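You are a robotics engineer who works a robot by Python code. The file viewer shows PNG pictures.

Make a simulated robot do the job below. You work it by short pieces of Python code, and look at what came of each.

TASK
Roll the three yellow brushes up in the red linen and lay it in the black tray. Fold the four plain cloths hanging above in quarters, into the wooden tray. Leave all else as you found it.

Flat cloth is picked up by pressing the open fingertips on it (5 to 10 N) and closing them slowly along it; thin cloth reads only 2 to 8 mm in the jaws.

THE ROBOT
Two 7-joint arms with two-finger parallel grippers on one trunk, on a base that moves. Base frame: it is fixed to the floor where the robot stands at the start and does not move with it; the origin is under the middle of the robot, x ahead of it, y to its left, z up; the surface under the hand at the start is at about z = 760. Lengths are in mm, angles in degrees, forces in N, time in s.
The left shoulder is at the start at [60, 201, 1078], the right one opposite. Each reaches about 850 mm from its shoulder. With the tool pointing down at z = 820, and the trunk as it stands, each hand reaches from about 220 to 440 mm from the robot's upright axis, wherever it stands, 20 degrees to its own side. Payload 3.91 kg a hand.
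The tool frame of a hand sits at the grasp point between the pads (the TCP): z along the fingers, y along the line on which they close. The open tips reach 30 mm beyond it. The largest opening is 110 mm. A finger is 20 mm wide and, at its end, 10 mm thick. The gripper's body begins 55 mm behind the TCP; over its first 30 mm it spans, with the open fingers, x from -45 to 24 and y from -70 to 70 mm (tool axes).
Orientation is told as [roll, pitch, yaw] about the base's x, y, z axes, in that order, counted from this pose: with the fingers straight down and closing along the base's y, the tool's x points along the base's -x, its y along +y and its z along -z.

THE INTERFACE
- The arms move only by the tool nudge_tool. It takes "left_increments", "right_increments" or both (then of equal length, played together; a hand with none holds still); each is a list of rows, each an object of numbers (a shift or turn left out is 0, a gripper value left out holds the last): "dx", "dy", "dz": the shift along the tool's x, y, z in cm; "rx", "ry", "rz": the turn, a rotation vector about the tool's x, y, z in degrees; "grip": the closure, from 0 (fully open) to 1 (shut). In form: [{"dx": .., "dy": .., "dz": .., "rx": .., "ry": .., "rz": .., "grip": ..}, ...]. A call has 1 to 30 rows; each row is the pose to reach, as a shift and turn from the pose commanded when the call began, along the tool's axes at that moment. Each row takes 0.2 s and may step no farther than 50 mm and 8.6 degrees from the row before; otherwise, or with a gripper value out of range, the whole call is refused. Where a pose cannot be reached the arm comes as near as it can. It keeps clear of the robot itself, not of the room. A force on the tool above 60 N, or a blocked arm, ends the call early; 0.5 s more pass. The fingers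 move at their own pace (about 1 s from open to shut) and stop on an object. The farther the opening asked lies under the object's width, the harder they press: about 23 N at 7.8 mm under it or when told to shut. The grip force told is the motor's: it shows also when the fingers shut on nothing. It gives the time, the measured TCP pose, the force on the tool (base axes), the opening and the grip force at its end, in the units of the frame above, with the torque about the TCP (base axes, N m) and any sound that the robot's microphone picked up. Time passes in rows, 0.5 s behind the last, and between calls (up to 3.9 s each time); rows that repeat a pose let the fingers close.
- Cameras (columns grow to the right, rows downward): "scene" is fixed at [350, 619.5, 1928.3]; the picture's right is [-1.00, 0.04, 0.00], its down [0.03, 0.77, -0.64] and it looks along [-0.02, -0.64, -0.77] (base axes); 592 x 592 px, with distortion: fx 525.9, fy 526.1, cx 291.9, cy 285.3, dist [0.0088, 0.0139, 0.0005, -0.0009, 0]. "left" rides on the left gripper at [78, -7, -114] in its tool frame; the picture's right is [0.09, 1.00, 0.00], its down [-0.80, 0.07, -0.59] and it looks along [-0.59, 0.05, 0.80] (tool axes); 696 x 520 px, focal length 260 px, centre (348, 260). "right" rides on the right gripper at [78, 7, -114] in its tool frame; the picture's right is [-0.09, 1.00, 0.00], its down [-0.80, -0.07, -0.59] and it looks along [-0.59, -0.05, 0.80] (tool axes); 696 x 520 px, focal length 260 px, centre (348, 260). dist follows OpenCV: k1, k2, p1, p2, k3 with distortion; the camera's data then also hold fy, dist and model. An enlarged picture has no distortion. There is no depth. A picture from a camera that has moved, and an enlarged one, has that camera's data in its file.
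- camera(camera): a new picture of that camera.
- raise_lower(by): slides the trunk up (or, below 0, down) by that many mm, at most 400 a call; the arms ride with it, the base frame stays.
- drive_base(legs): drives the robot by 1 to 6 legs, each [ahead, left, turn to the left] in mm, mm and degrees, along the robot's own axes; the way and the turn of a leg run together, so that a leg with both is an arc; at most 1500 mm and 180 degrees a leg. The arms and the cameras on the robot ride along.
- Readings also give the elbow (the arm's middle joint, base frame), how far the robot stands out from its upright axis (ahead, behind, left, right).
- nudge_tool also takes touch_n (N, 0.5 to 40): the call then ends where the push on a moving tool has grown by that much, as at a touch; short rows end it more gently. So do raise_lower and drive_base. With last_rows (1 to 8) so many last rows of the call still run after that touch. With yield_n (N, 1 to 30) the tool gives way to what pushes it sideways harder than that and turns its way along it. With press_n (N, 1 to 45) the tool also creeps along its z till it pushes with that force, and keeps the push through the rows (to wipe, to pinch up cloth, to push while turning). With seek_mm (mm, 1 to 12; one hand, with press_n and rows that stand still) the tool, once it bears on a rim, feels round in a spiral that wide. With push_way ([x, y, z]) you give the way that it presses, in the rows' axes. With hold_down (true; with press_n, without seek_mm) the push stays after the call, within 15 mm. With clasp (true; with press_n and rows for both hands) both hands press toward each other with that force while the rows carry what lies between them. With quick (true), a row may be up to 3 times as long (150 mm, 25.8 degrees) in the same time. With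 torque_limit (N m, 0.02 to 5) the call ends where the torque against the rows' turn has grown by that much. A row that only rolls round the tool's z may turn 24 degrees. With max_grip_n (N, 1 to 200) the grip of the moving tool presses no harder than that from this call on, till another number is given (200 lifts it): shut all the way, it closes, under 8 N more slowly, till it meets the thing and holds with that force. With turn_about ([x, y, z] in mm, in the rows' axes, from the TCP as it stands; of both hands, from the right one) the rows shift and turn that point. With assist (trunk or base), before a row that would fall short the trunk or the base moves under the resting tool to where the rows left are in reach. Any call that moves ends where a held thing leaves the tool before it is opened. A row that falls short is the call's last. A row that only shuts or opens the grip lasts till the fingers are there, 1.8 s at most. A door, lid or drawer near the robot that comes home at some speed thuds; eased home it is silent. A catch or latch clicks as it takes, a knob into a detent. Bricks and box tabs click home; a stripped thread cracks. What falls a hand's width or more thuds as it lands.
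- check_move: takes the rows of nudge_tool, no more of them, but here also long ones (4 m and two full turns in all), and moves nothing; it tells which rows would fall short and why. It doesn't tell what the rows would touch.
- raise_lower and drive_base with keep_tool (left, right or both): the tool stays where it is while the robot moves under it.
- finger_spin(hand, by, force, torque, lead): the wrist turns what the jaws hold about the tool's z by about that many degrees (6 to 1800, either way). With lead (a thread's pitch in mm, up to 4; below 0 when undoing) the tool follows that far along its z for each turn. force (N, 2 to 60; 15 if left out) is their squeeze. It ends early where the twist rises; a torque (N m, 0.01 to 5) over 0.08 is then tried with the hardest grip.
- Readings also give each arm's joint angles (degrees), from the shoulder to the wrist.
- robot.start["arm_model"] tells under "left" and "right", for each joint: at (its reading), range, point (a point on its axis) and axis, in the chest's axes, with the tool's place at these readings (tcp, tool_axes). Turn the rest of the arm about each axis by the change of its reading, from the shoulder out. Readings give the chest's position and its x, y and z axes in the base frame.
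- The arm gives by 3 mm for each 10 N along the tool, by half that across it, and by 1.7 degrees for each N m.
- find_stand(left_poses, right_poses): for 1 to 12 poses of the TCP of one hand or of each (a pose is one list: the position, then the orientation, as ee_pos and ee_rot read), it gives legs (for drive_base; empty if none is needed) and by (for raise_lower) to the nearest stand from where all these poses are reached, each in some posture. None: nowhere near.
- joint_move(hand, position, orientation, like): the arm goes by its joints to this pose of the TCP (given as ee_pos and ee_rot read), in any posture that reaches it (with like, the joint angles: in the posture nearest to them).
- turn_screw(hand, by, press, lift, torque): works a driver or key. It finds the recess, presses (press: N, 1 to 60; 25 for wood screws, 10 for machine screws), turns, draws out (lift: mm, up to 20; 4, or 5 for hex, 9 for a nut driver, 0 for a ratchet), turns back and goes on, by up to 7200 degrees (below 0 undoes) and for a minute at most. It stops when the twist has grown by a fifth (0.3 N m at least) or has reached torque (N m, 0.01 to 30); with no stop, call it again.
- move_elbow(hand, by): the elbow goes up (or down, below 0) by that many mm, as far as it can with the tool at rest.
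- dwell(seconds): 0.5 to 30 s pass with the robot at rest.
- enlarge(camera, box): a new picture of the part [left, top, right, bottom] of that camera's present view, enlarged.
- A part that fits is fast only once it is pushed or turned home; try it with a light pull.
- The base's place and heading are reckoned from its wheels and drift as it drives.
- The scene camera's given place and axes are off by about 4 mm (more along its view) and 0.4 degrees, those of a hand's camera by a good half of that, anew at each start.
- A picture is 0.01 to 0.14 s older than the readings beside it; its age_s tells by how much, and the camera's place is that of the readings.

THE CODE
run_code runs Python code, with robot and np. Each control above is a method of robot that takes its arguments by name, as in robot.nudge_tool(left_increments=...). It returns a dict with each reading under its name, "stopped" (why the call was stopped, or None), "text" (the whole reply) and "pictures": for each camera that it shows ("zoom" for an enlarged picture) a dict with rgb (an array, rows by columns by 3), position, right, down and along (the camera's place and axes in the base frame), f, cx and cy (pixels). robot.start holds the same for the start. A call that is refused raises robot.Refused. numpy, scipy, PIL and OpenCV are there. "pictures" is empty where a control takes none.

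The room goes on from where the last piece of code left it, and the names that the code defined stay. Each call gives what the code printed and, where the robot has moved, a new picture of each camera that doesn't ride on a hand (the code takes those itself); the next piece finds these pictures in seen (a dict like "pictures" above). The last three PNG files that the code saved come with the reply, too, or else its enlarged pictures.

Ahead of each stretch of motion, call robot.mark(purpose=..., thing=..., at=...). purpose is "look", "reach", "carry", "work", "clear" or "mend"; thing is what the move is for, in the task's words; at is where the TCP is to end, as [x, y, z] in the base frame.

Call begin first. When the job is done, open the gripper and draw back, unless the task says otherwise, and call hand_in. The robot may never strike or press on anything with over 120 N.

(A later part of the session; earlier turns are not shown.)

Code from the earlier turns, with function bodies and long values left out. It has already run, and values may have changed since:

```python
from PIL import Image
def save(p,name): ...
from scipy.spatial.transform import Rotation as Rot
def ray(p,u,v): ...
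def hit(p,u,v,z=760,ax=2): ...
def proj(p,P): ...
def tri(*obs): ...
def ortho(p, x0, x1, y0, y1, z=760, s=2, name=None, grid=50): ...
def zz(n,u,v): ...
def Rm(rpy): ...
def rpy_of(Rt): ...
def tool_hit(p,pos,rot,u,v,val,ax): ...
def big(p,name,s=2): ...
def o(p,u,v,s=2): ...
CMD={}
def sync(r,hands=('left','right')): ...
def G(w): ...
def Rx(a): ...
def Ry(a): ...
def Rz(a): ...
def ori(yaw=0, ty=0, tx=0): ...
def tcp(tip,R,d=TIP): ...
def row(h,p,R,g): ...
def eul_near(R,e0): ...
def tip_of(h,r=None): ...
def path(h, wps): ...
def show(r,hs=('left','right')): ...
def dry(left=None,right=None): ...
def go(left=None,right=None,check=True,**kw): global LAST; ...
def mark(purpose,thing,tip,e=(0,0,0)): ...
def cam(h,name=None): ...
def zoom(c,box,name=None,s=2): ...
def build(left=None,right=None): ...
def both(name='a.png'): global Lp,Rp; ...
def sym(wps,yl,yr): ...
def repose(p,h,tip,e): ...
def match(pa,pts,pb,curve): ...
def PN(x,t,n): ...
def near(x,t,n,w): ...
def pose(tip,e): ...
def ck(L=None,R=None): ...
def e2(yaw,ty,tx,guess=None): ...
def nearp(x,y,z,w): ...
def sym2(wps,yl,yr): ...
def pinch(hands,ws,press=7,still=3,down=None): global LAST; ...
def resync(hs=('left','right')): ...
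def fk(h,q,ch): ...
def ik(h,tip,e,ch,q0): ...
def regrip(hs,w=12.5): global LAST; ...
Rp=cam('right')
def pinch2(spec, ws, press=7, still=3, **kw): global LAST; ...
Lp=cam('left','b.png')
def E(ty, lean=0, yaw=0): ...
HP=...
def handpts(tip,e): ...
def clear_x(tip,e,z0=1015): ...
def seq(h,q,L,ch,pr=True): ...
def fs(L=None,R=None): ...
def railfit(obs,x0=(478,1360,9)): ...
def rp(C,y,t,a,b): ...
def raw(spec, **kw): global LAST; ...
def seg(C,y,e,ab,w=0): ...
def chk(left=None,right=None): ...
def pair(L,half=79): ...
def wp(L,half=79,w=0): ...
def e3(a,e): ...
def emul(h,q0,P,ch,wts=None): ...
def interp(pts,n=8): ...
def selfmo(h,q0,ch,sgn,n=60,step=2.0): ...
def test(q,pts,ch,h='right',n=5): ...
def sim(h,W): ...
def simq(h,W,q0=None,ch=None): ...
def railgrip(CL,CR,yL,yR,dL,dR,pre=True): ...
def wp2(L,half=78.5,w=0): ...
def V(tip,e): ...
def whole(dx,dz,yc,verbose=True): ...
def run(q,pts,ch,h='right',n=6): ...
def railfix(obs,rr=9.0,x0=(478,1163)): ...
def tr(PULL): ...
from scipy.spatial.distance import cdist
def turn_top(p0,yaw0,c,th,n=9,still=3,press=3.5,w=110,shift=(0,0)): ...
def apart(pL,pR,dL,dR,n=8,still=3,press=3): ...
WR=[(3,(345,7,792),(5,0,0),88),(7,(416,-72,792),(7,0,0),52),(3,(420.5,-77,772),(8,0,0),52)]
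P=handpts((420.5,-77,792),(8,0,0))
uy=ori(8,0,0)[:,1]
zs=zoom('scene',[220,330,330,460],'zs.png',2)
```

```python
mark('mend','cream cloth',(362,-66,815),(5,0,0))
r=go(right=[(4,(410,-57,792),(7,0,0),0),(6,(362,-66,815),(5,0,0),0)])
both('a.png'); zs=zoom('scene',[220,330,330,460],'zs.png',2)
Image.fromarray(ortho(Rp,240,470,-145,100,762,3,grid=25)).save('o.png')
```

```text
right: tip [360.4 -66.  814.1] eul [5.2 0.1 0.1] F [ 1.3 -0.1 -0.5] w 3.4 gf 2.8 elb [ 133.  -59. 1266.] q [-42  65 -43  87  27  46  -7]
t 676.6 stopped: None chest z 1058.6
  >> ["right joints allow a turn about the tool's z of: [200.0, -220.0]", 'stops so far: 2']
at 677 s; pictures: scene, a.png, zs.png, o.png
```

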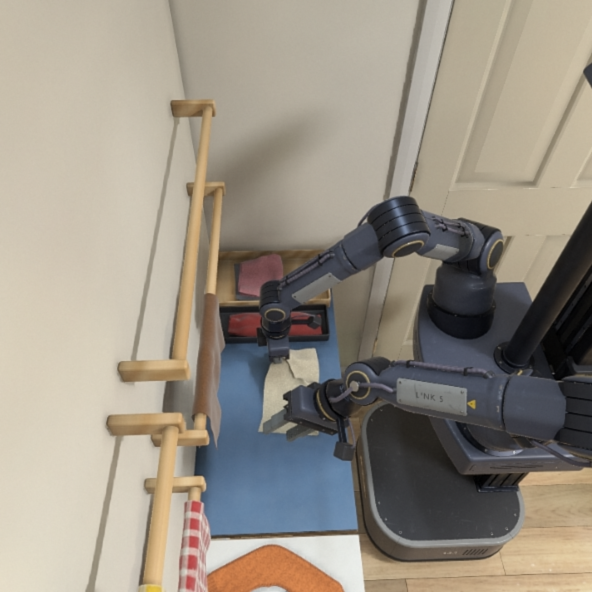

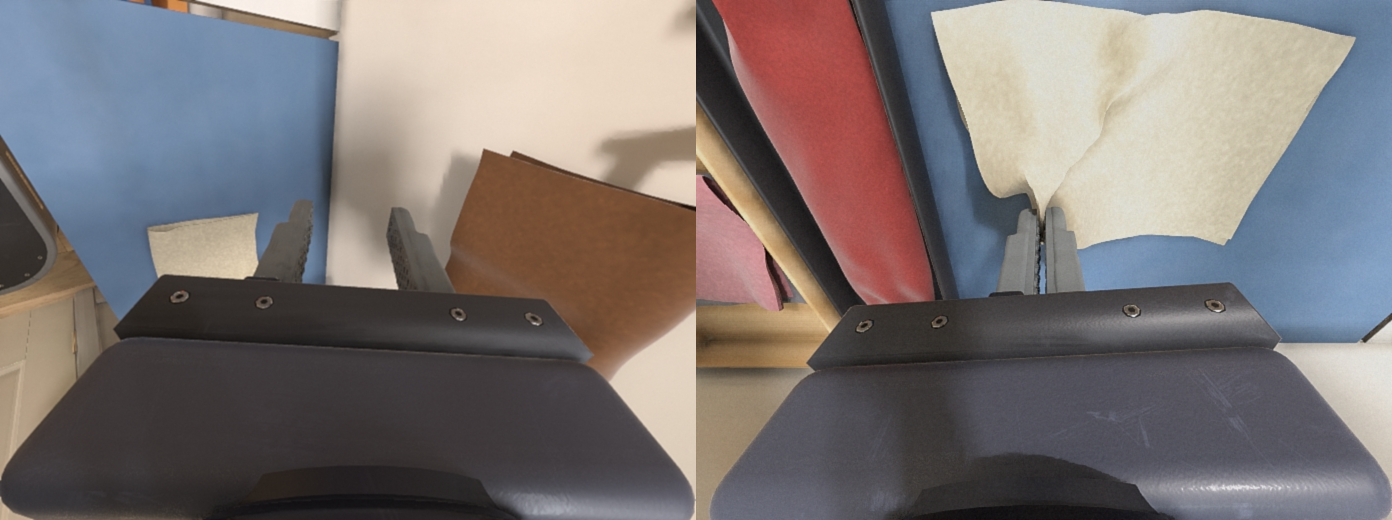

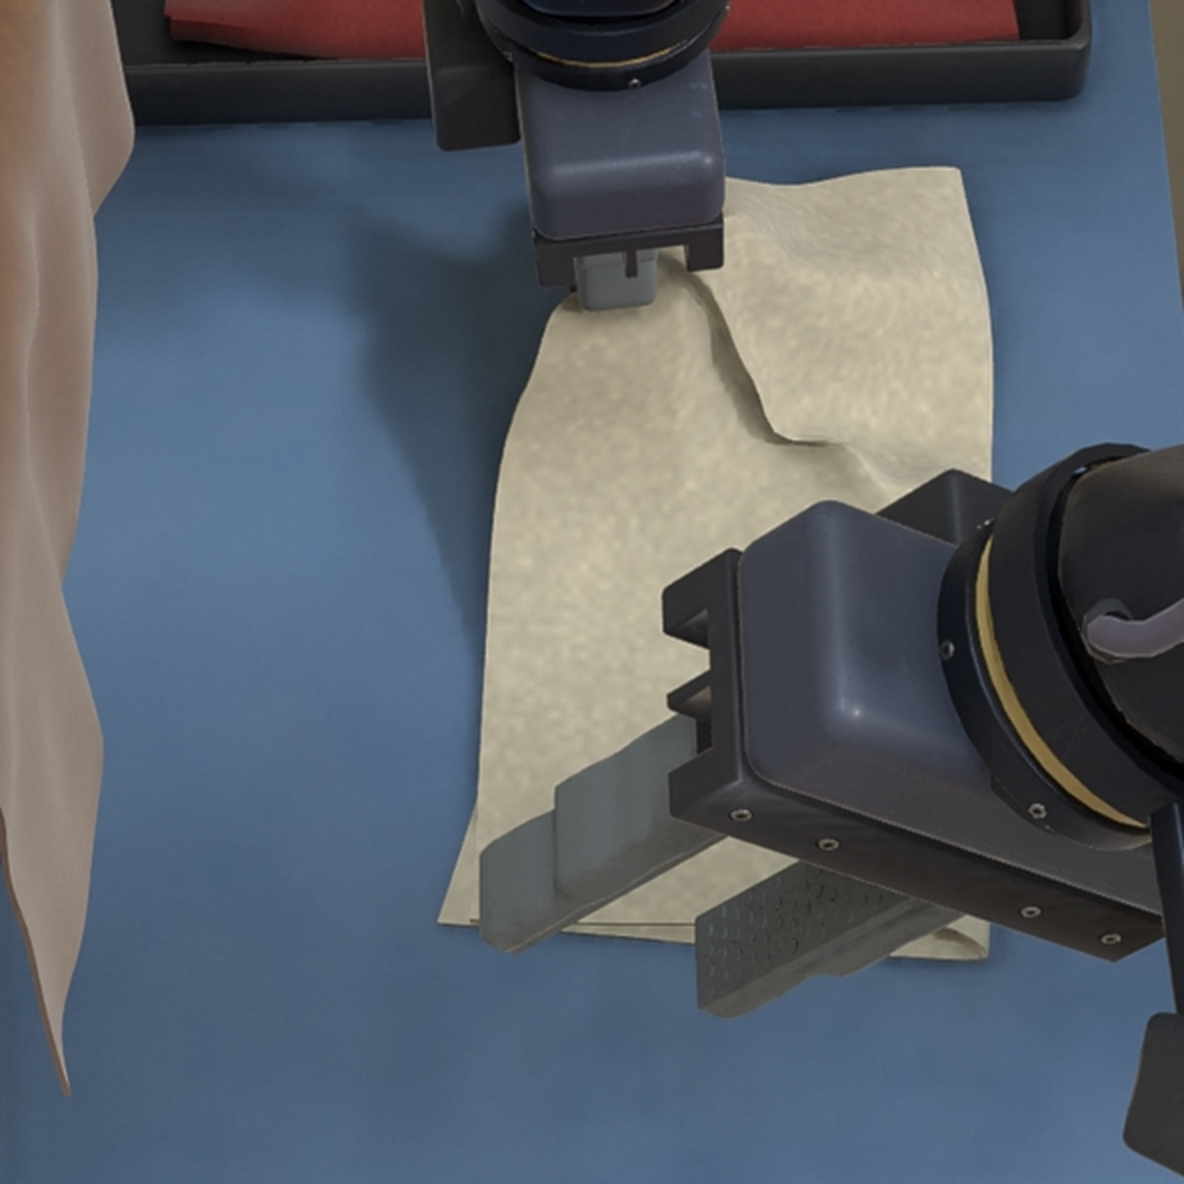

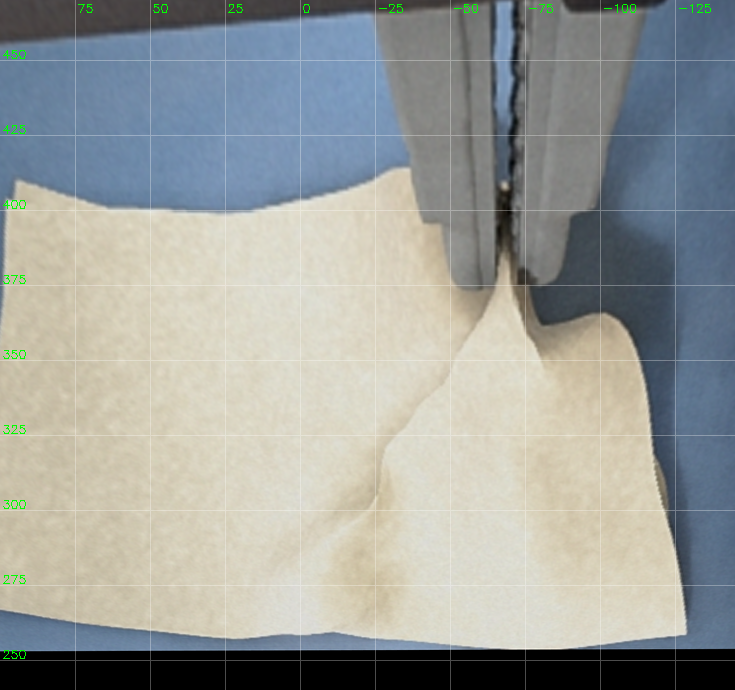

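```python
zr=zoom('right',[230,70,390,230],'zr.png',2)
zr2=zoom('right',[340,0,500,160],'zr2.png',2)
zs3=zoom('scene',[255,335,325,405],'zs.png',2)
```

```text
at 677 s; pictures: zr.png, zr2.png, zs.png
```

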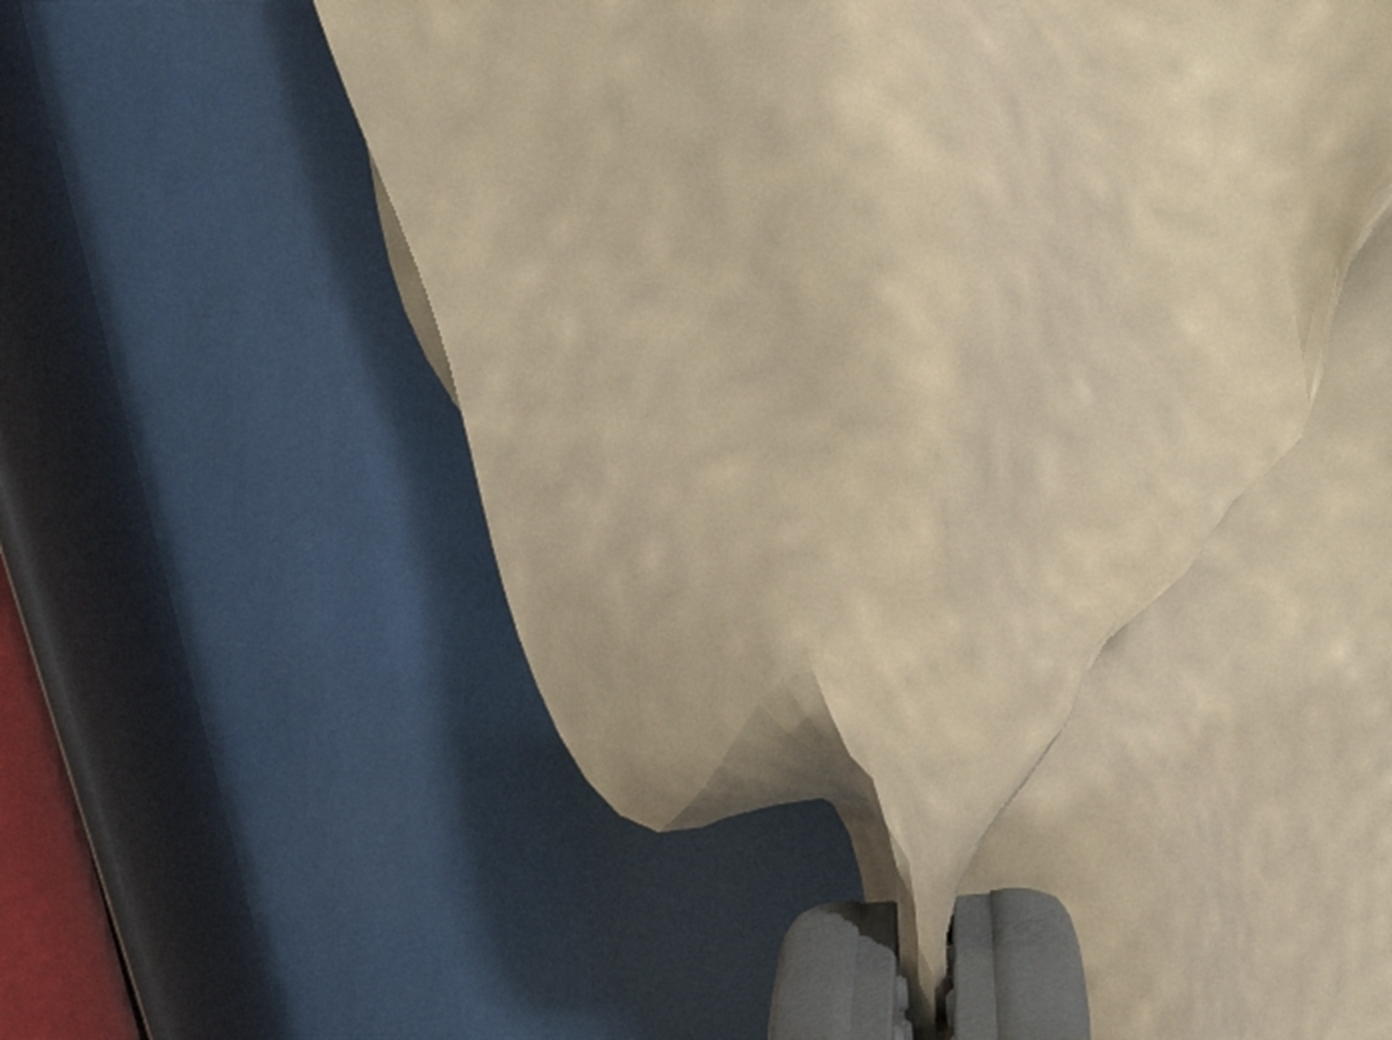

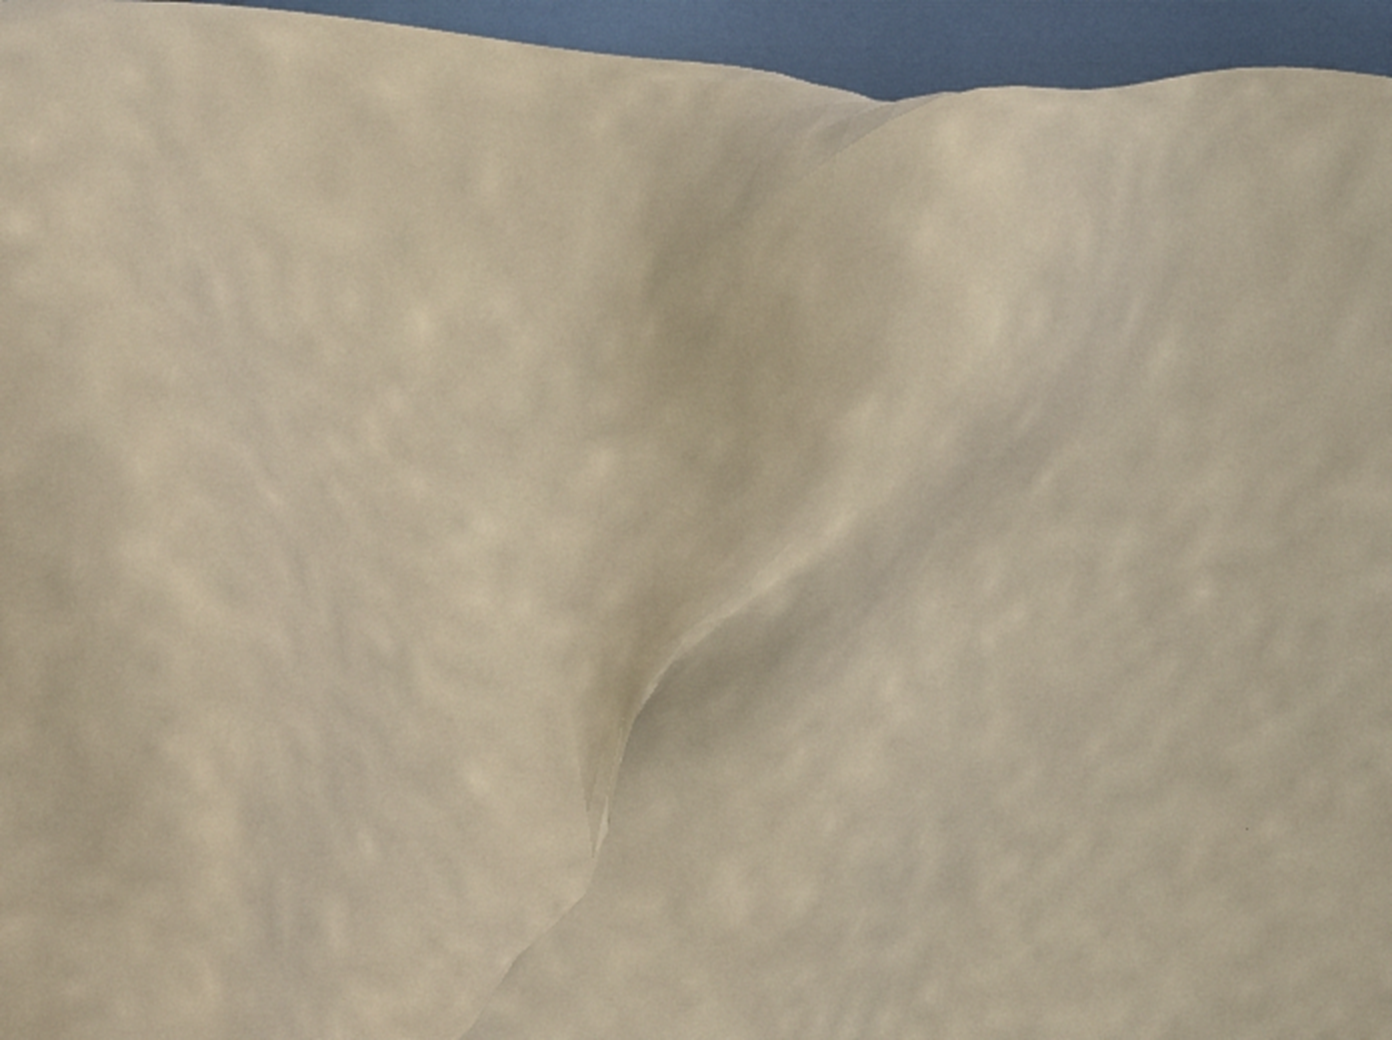

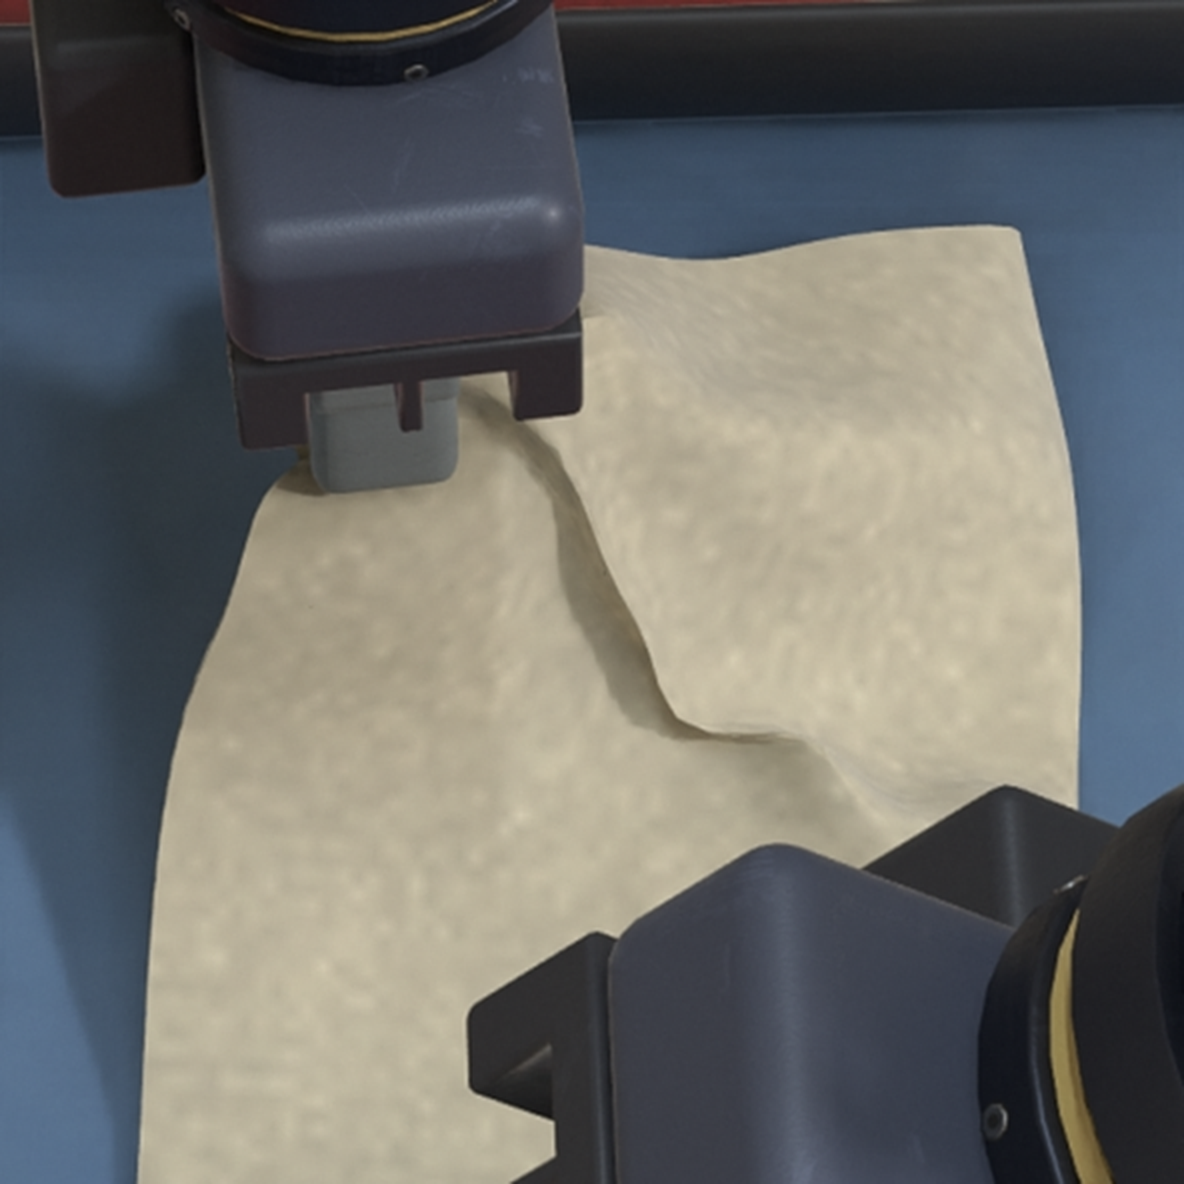

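```python
mark('mend','cream cloth',(318,-62,868),(3,0,0))
r=go(right=[(7,(318,-62,868),(3,0,0),0)])
both('a.png'); zs=zoom('scene',[220,310,340,450],'zs.png',2)
zr=zoom('right',[220,40,520,290],'zr.png',2)
```

```text
right: tip [316.9 -62.4 867.6] eul [3. 0. 0.] F [ 1.2  0.  -0.3] w 3.4 gf 3.1 elb [  82.  -60. 1311.] q [-52  56 -48  97  26  48  -4]
t 678.3 stopped: None chest z 1057.8
  >> ["right joints allow a turn about the tool's z of: [200.0, -230.0]", 'stops so far: 2']
at 679 s; pictures: scene, a.png, zs.png, zr.png
```

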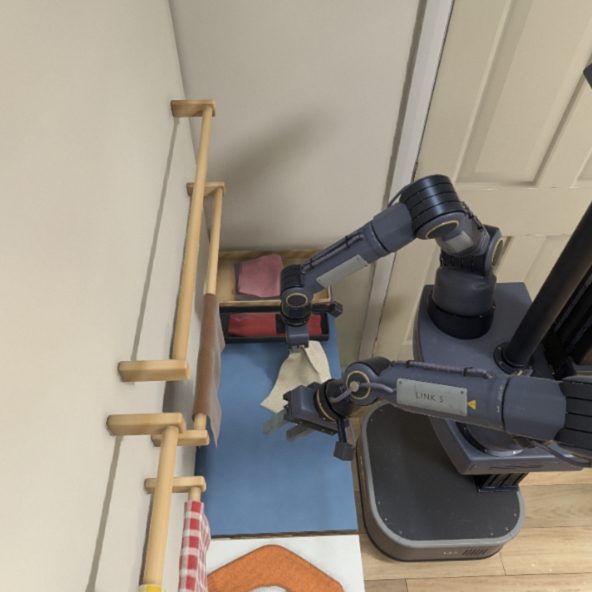

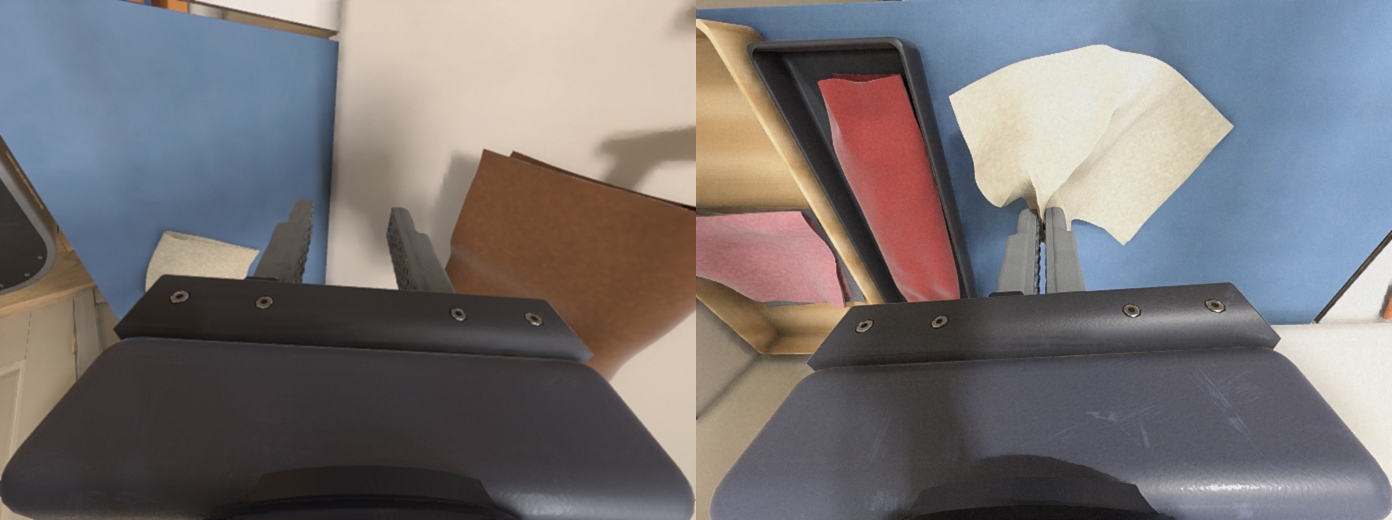

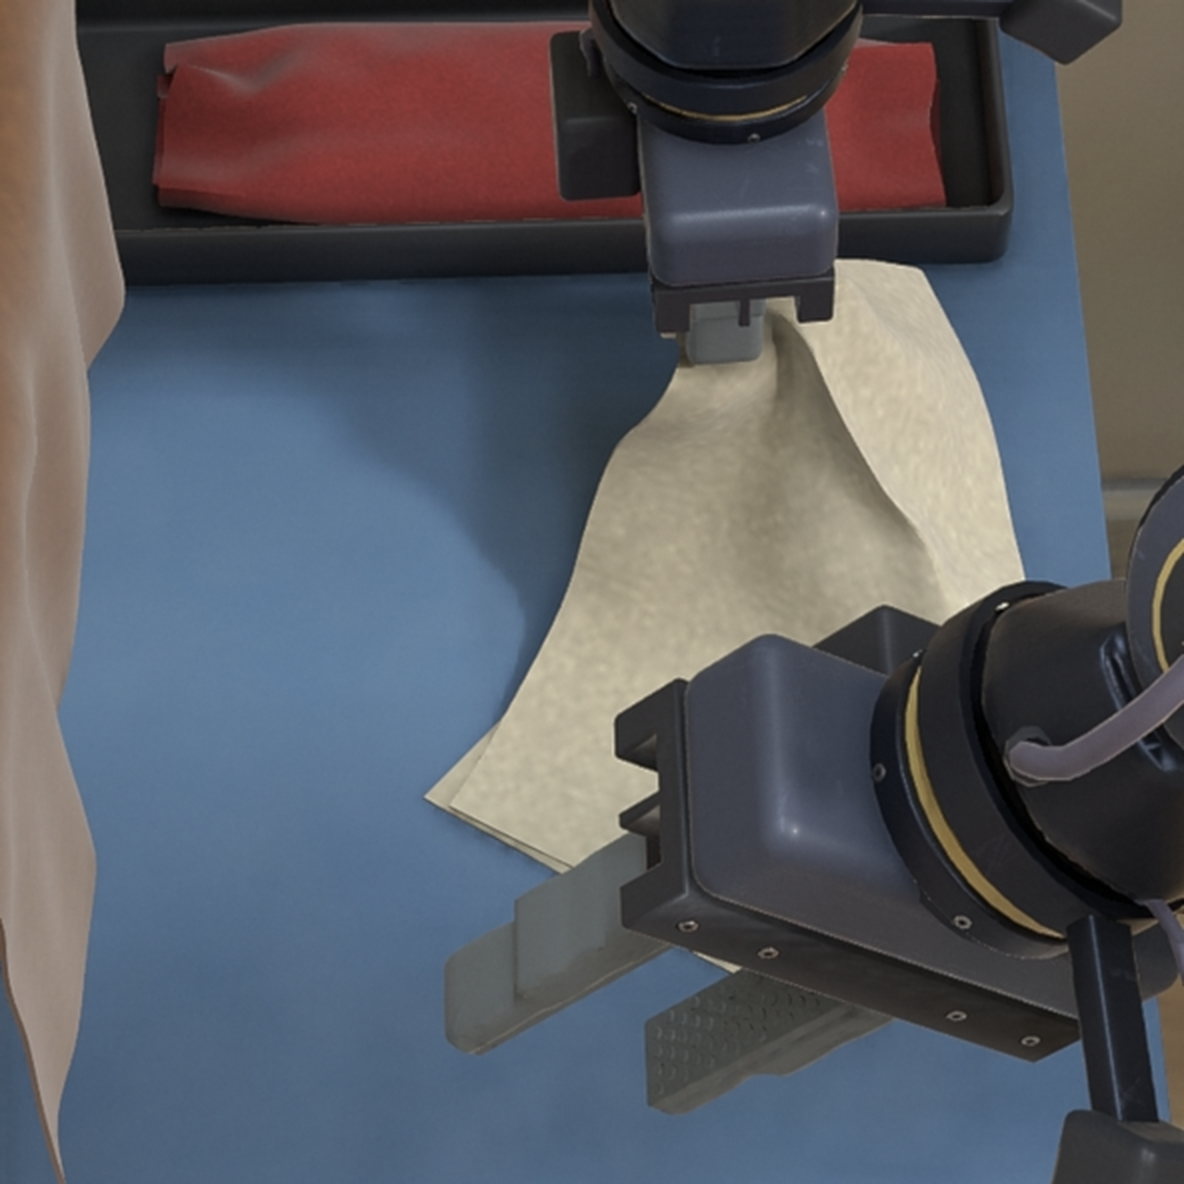

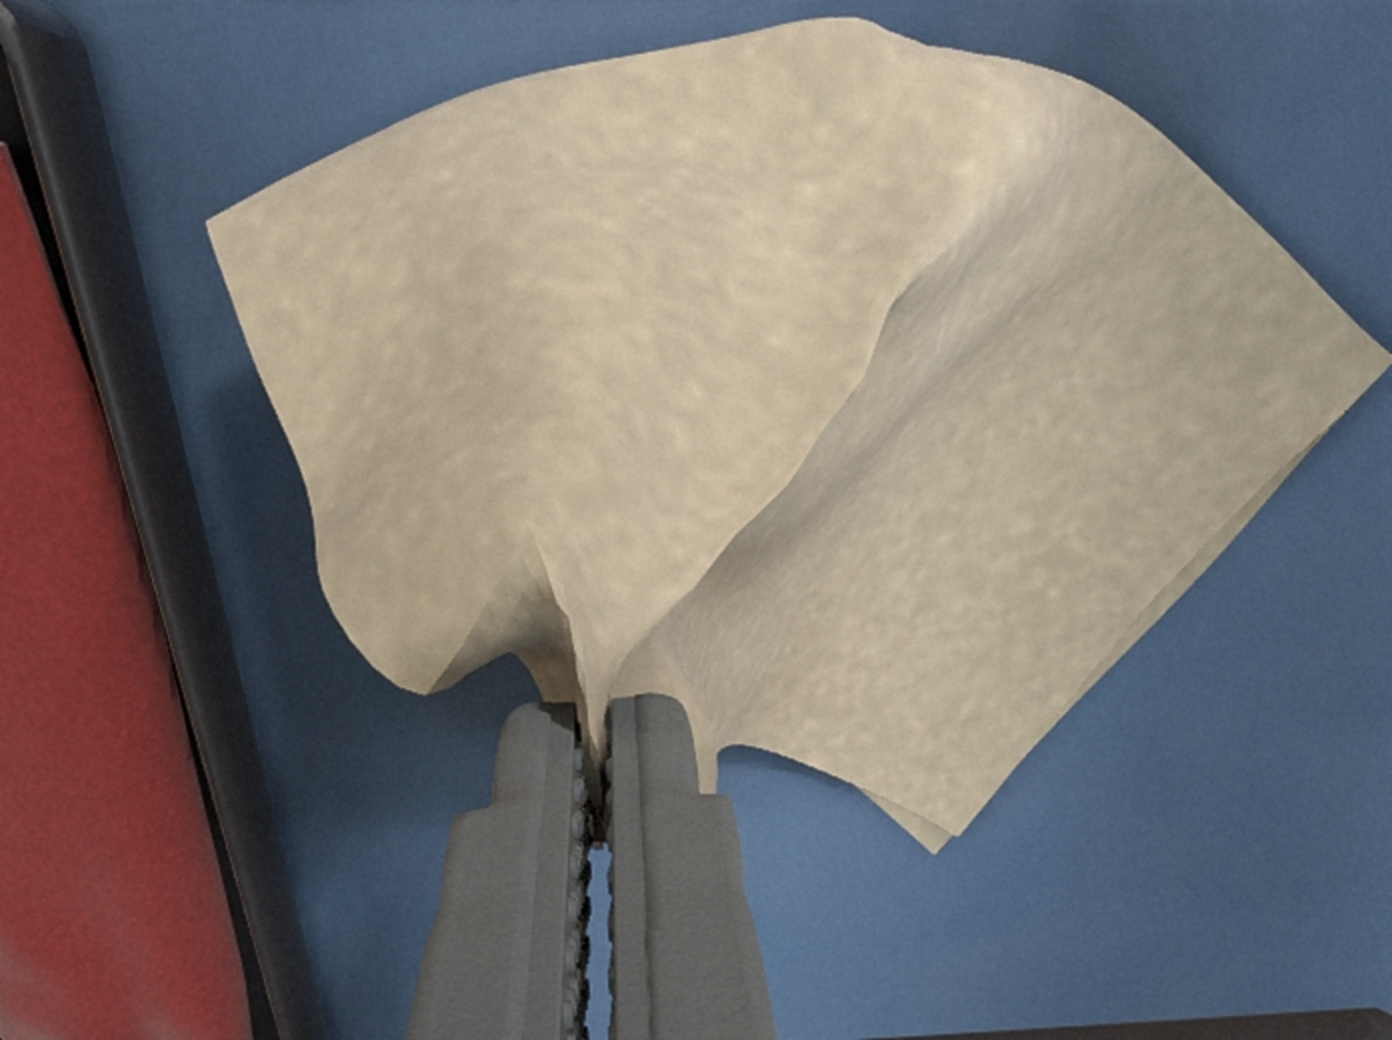

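```python
Image.fromarray(ortho(Rp,200,450,-160,140,762,3,grid=25)).save('o.png')
print('BL',hit(*o(zr,935,853),761.5).round(),'TL',hit(*o(zr,960,835),763).round(),'FL',hit(Rp,1234-696,125,763).round())
print('scene BL',hit(*o(zs,426,797),762).round(),'TL',hit(*o(zs,450,806),763).round())
print('left cam',hit(Lp,259,249,762).round(),hit(Lp,163,231,762).round())
```

```text
BL [406.  25. 762.] TL [399.  31. 763.] FL [285. 102. 763.]
scene BL [404.  23. 762.] TL [397.  27. 763.]
left cam [404.  32. 762.] [284. 103. 762.]
at 679 s; pictures: o.png
```

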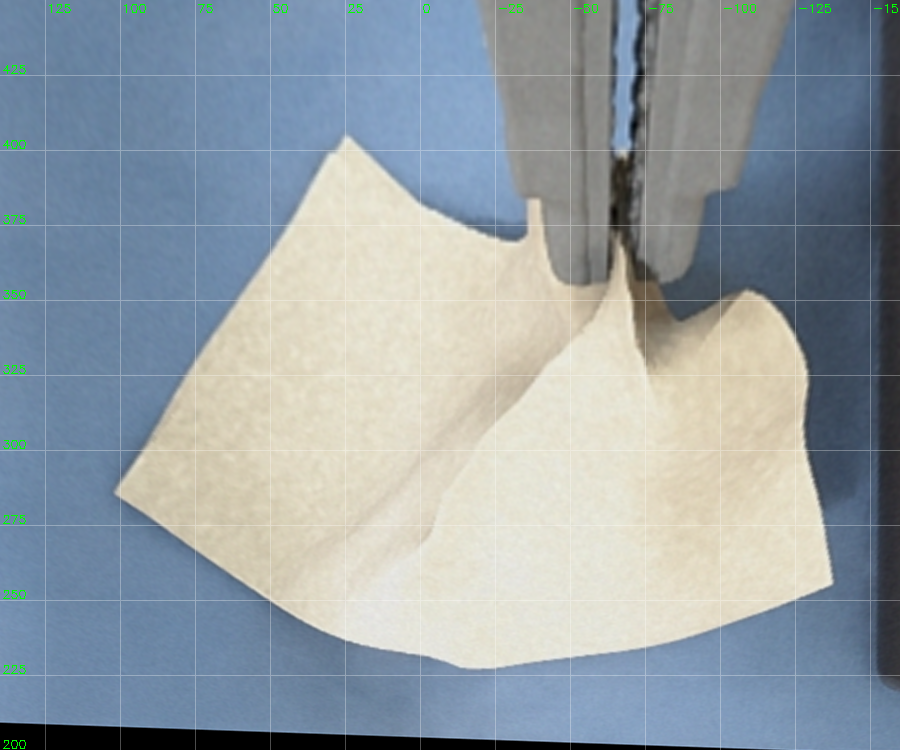

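```python
def eul_lean(yaw,a):
    # lean about the closing line; fingers point to the tool's -x side
    R=ori(yaw,0,0); R2=Rot.from_rotvec(R[:,1]*np.radians(-a)).as_matrix()@R
    if np.dot(R2[:,2],R[:,0])*a>0: R2=Rot.from_rotvec(R[:,1]*np.radians(a)).as_matrix()@R
    return eul_near(R2,np.array([yaw,0,0.]))
eLx=eul_lean(-118,10); print(eLx.round(1), ori(*eLx)[:,2].round(2))
WR=[(5,(362,-75,835),(2,0,2),0),(7,(402,-82,788),(0,0,5),0),(4,(402,-82,788),(0,0,5),0)]
WL=[(8,(345,140,900),(-104,-18,-5),70),(8,(342,66,806),eLx,80)]
sim('right',WR); sim('left',WL)
P=path('right',WR); PL=path('left',WL)
def dense(tip,e):
    P=handpts(tip,e); out=[]
    for k in range(len(P)//8):
        B=P[8*k:8*k+8]
        out+= [a+(b-a)*t for i,a in enumerate(B) for b in B[i:] for t in np.linspace(0,1,7)]
    return np.array(out)
print([round(cdist(dense(a[:3],a[3:6]),dense(v[:3],v[3:6])).min()) for a,v in zip(PL,P)])
print([clear_x(v[:3],v[3:6],1030) for v in PL],[clear_x(v[:3],v[3:6],1030) for v in P])
print(HP.reshape(-1,8,3).min(1),HP.reshape(-1,8,3).max(1))
print(dry(left=WL,right=WR))
```

```text
[-117.6    4.7   -8.8] [-0.1 -0.1 -1. ]
right elb y -84..-60 x<=172 z>=1233 end [ 173.  -84. 1233.] qend [-33  69 -41  78  31  48  -9] qmin [-50  57 -47  78  26  48  -9] qmax [-33  69 -41  95  31  49  -4]
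left elb y 336..373 x<=199 z>=1164 end [ 199.  337. 1165.] qend [ 17  64  44  89 -59  62 -67] qmin [ 17  17  44  89 -74  33 -67] qmax [ 33  64  46 118 -59  62 -31]
[143, 140, 137, 131, 122, 113, 106, 101, 97, 90, 78, 66, 53, 43, 35, 29]
[365, 367, 370, 373, 376, 380, 378, 377, 379, 384, 379, 388, 399, 411, 421, 428] [374, 383, 393, 403, 411, 418, 425, 432, 439, 444, 448, 449, 449, 449, 449, 449]
[[ -67.  -25. -140.]
 [ -45.  -70. -160.]
 [  60.  -28. -180.]
 [ -47.  -47. -280.]] [[   0.   25.  -80.]
 [  24.   70.  -85.]
 [ 105.   28. -120.]
 [  47.   47. -190.]]
check: every row is in reach
True
at 679 s; pictures: scene
```

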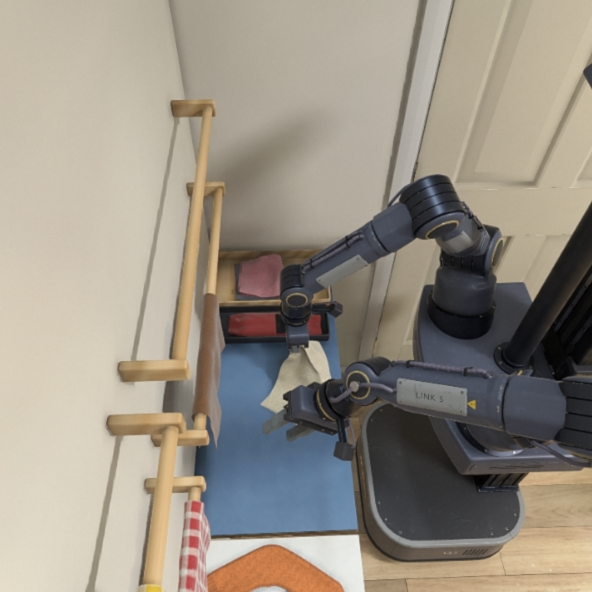

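```python
mark('mend','cream cloth',(402,-82,788),(0,0,5))
r=go(left=WL,right=WR)
both('a.png'); zs=zoom('scene',[220,310,340,450],'zs.png',2)
Image.fromarray(np.hstack([ortho(Lp,220,450,-60,160,762,3,grid=25),ortho(Rp,220,450,-160,120,762,3,grid=25)])).save('o.png')
```

```text
left: tip [342.3  65.9 804.3] eul [-117.6    4.5   -8.6] F [0.1 0.1 0.1] w 78.5 gf 0.0 elb [ 199.  337. 1165.] q [ 18  64  44  90 -60  62 -66]
right: tip [400.6 -81.7 787. ] eul [0.1 0.1 4.9] F [ 1.  -0.3  0.1] w 3.4 gf 2.8 elb [ 170.  -84. 1235.] q [-33  68 -41  79  32  48  -9]
t 682.5 stopped: None chest z 1057.6
  >> ["left joints allow a turn about the tool's z of: [110.0, -310.0]", "right joints allow a turn about the tool's z of: [200.0, -220.0]", 'stops so far: 2']
at 683 s; pictures: scene, a.png, zs.png, o.png
```

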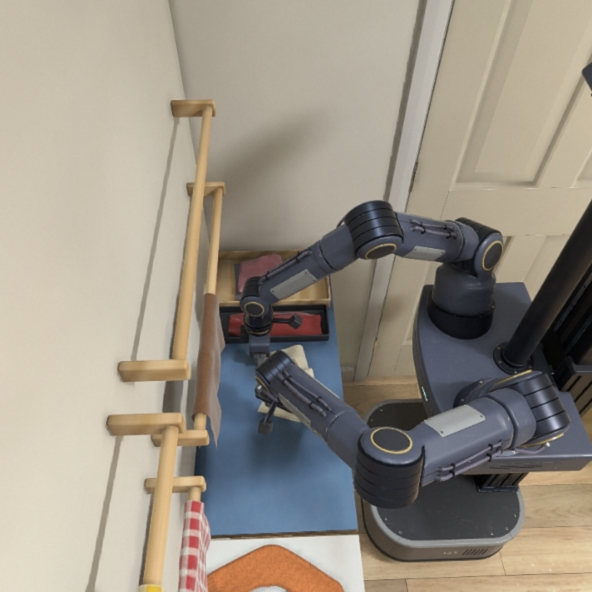

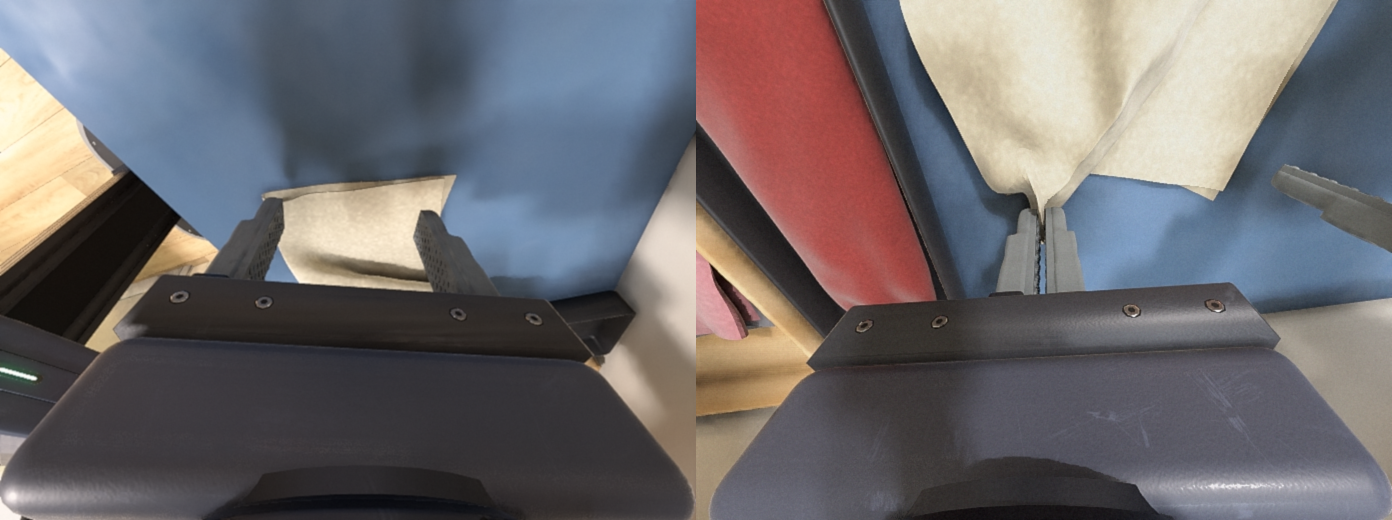

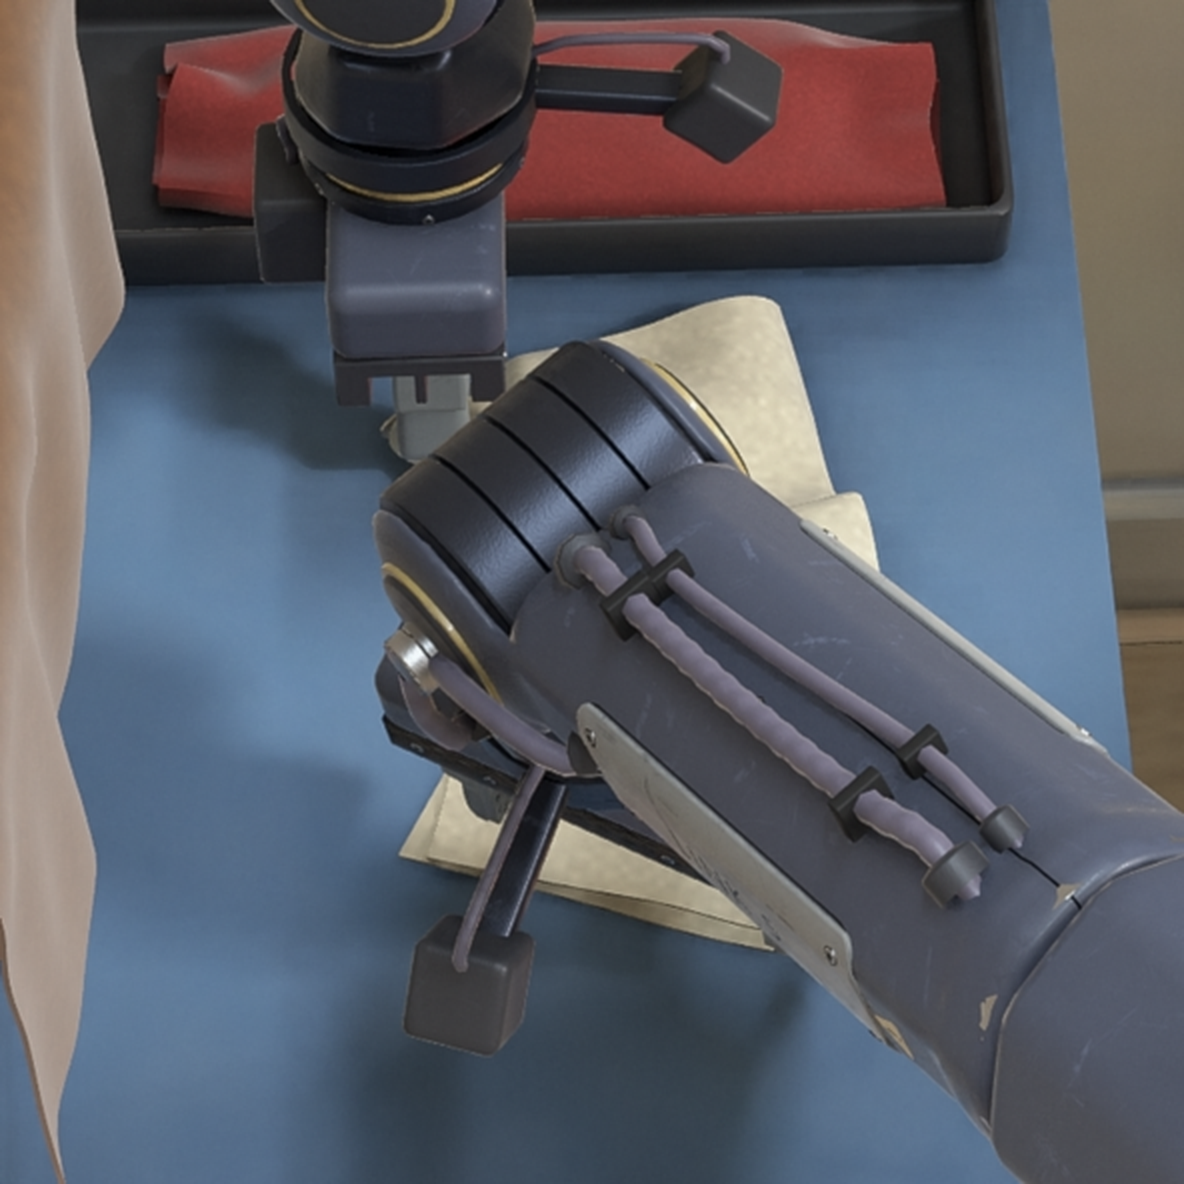

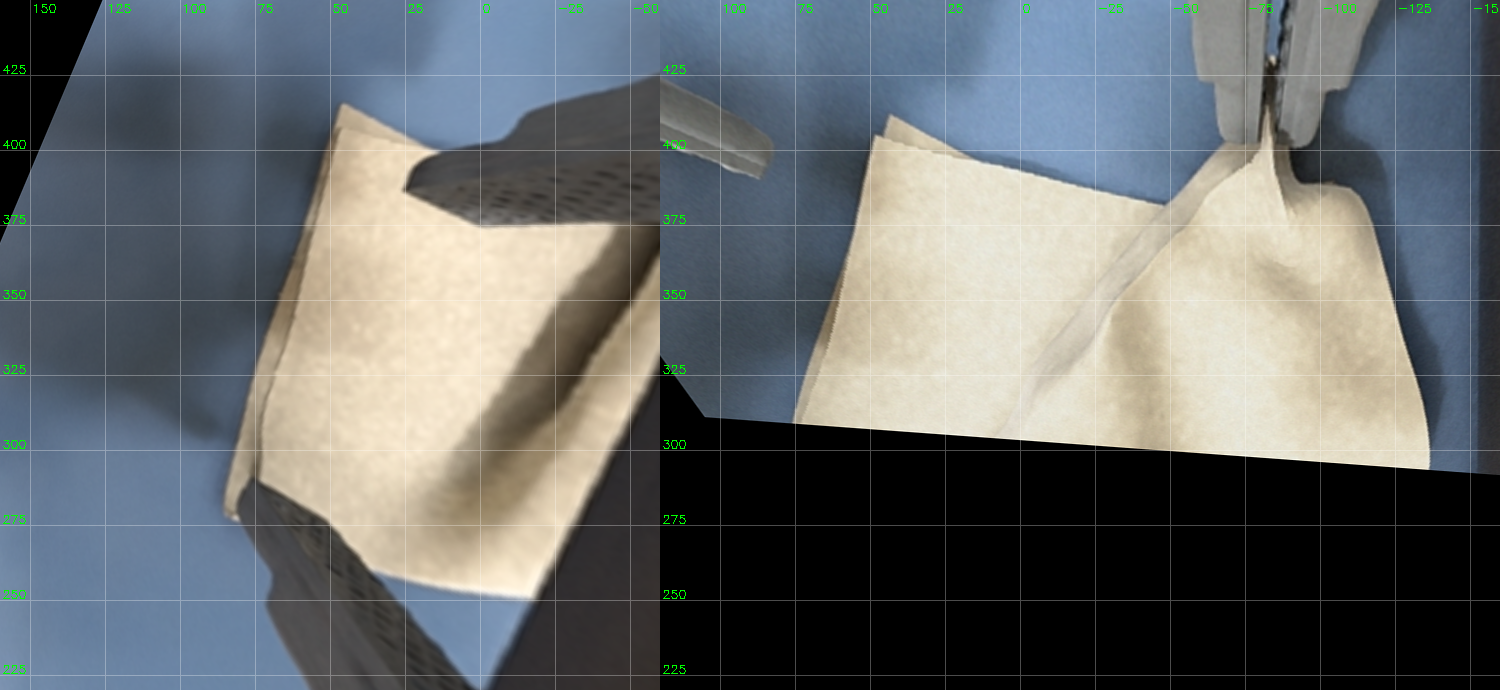

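```python
eLa=eul_lean(-106,12); eLb=eul_lean(-90,12)
WL=[(5,(341,46,769),eLa,80)]; WR=[(5,(404,-84,772),(1,0,5),0)]
print(round(cdist(dense(WL[0][1],eLa),dense(WR[0][1],WR[0][2])).min()))
mark('mend','cream cloth',(333,110,764),eLb)
r=go(left=WL,right=WR)
n=12; ks=[0,0,0]+list(range(1,n+1))+[n]
def lerp(a,b,t): return np.array(a,float)+(np.array(b,float)-np.array(a,float))*t
LL=[(lerp((341,46,769),(333,111,769),k/n),lerp(eLa,eLb,k/n),80) for k in ks]
RR=[(lerp((404,-84,772),(409,-57,772),(k/n)**2),lerp((1,0,5),(4,0,0),k/n),0) for k in ks]
print([round(cdist(dense(a[0],a[1]),dense(b[0],b[1])).min()) for a,b in zip(LL,RR)])
r=raw({'left':LL,'right':RR},press_n=3.5); sync(r,('left','right')); CMD['left'][2]=G(80); CMD['right'][2]=G(0)
both('a.png'); zs=zoom('scene',[220,310,340,450],'zs.png',2)
Image.fromarray(np.hstack([ortho(Lp,220,450,-60,160,762,3,grid=25),ortho(Rp,220,450,-160,120,762,3,grid=25)])).save('o.png')
```

```text
23
left: tip [341.6  45.9 767. ] eul [-105.7    3.2  -11.5] F [-0.1  0.   0. ] w 78.5 gf 0.0 elb [ 209.  325. 1149.] q [ 16  68  40  90 -62  54 -53]
right: tip [402.6 -84.1 771.4] eul [0.7 0.3 5.4] F [ 0.8 -0.3  0.5] w 3.4 gf 3.0 elb [ 178.  -88. 1225.] q [-32  70 -40  78  32  46 -11]
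t 684.0 stopped: None chest z 1057.6
  >> ["left joints allow a turn about the tool's z of: [120.0, -300.0]", "right joints allow a turn about the tool's z of: [200.0, -210.0]", 'stops so far: 2']
[23, 23, 23, 29, 35, 37, 40, 43, 45, 47, 50, 51, 53, 55, 56, 56]
left: tip [333.5 107.9 764.6] eul [-89.8  -0.1 -12.3] F [ 1.2 -3.3  6.5] w 78.2 gf 0.0 elb [ 180.  365. 1173.] q [ 23  61  36  98 -61  46 -42]
right: tip [407.3 -55.5 763.1] eul [ 3.7 -0.1  0.2] F [ 0.6 -0.1  4. ] w 3.4 gf 2.8 elb [ 172.  -52. 1207.] q [-36  75 -42  74  29  48  -5]
t 687.7 stopped: None chest z 1057.7
  >> ["left joints allow a turn about the tool's z of: [130.0, -300.0]", "right joints allow a turn about the tool's z of: [190.0, -210.0]", 'stops so far: 2']
at 688 s; pictures: scene, a.png, zs.png, o.png
```

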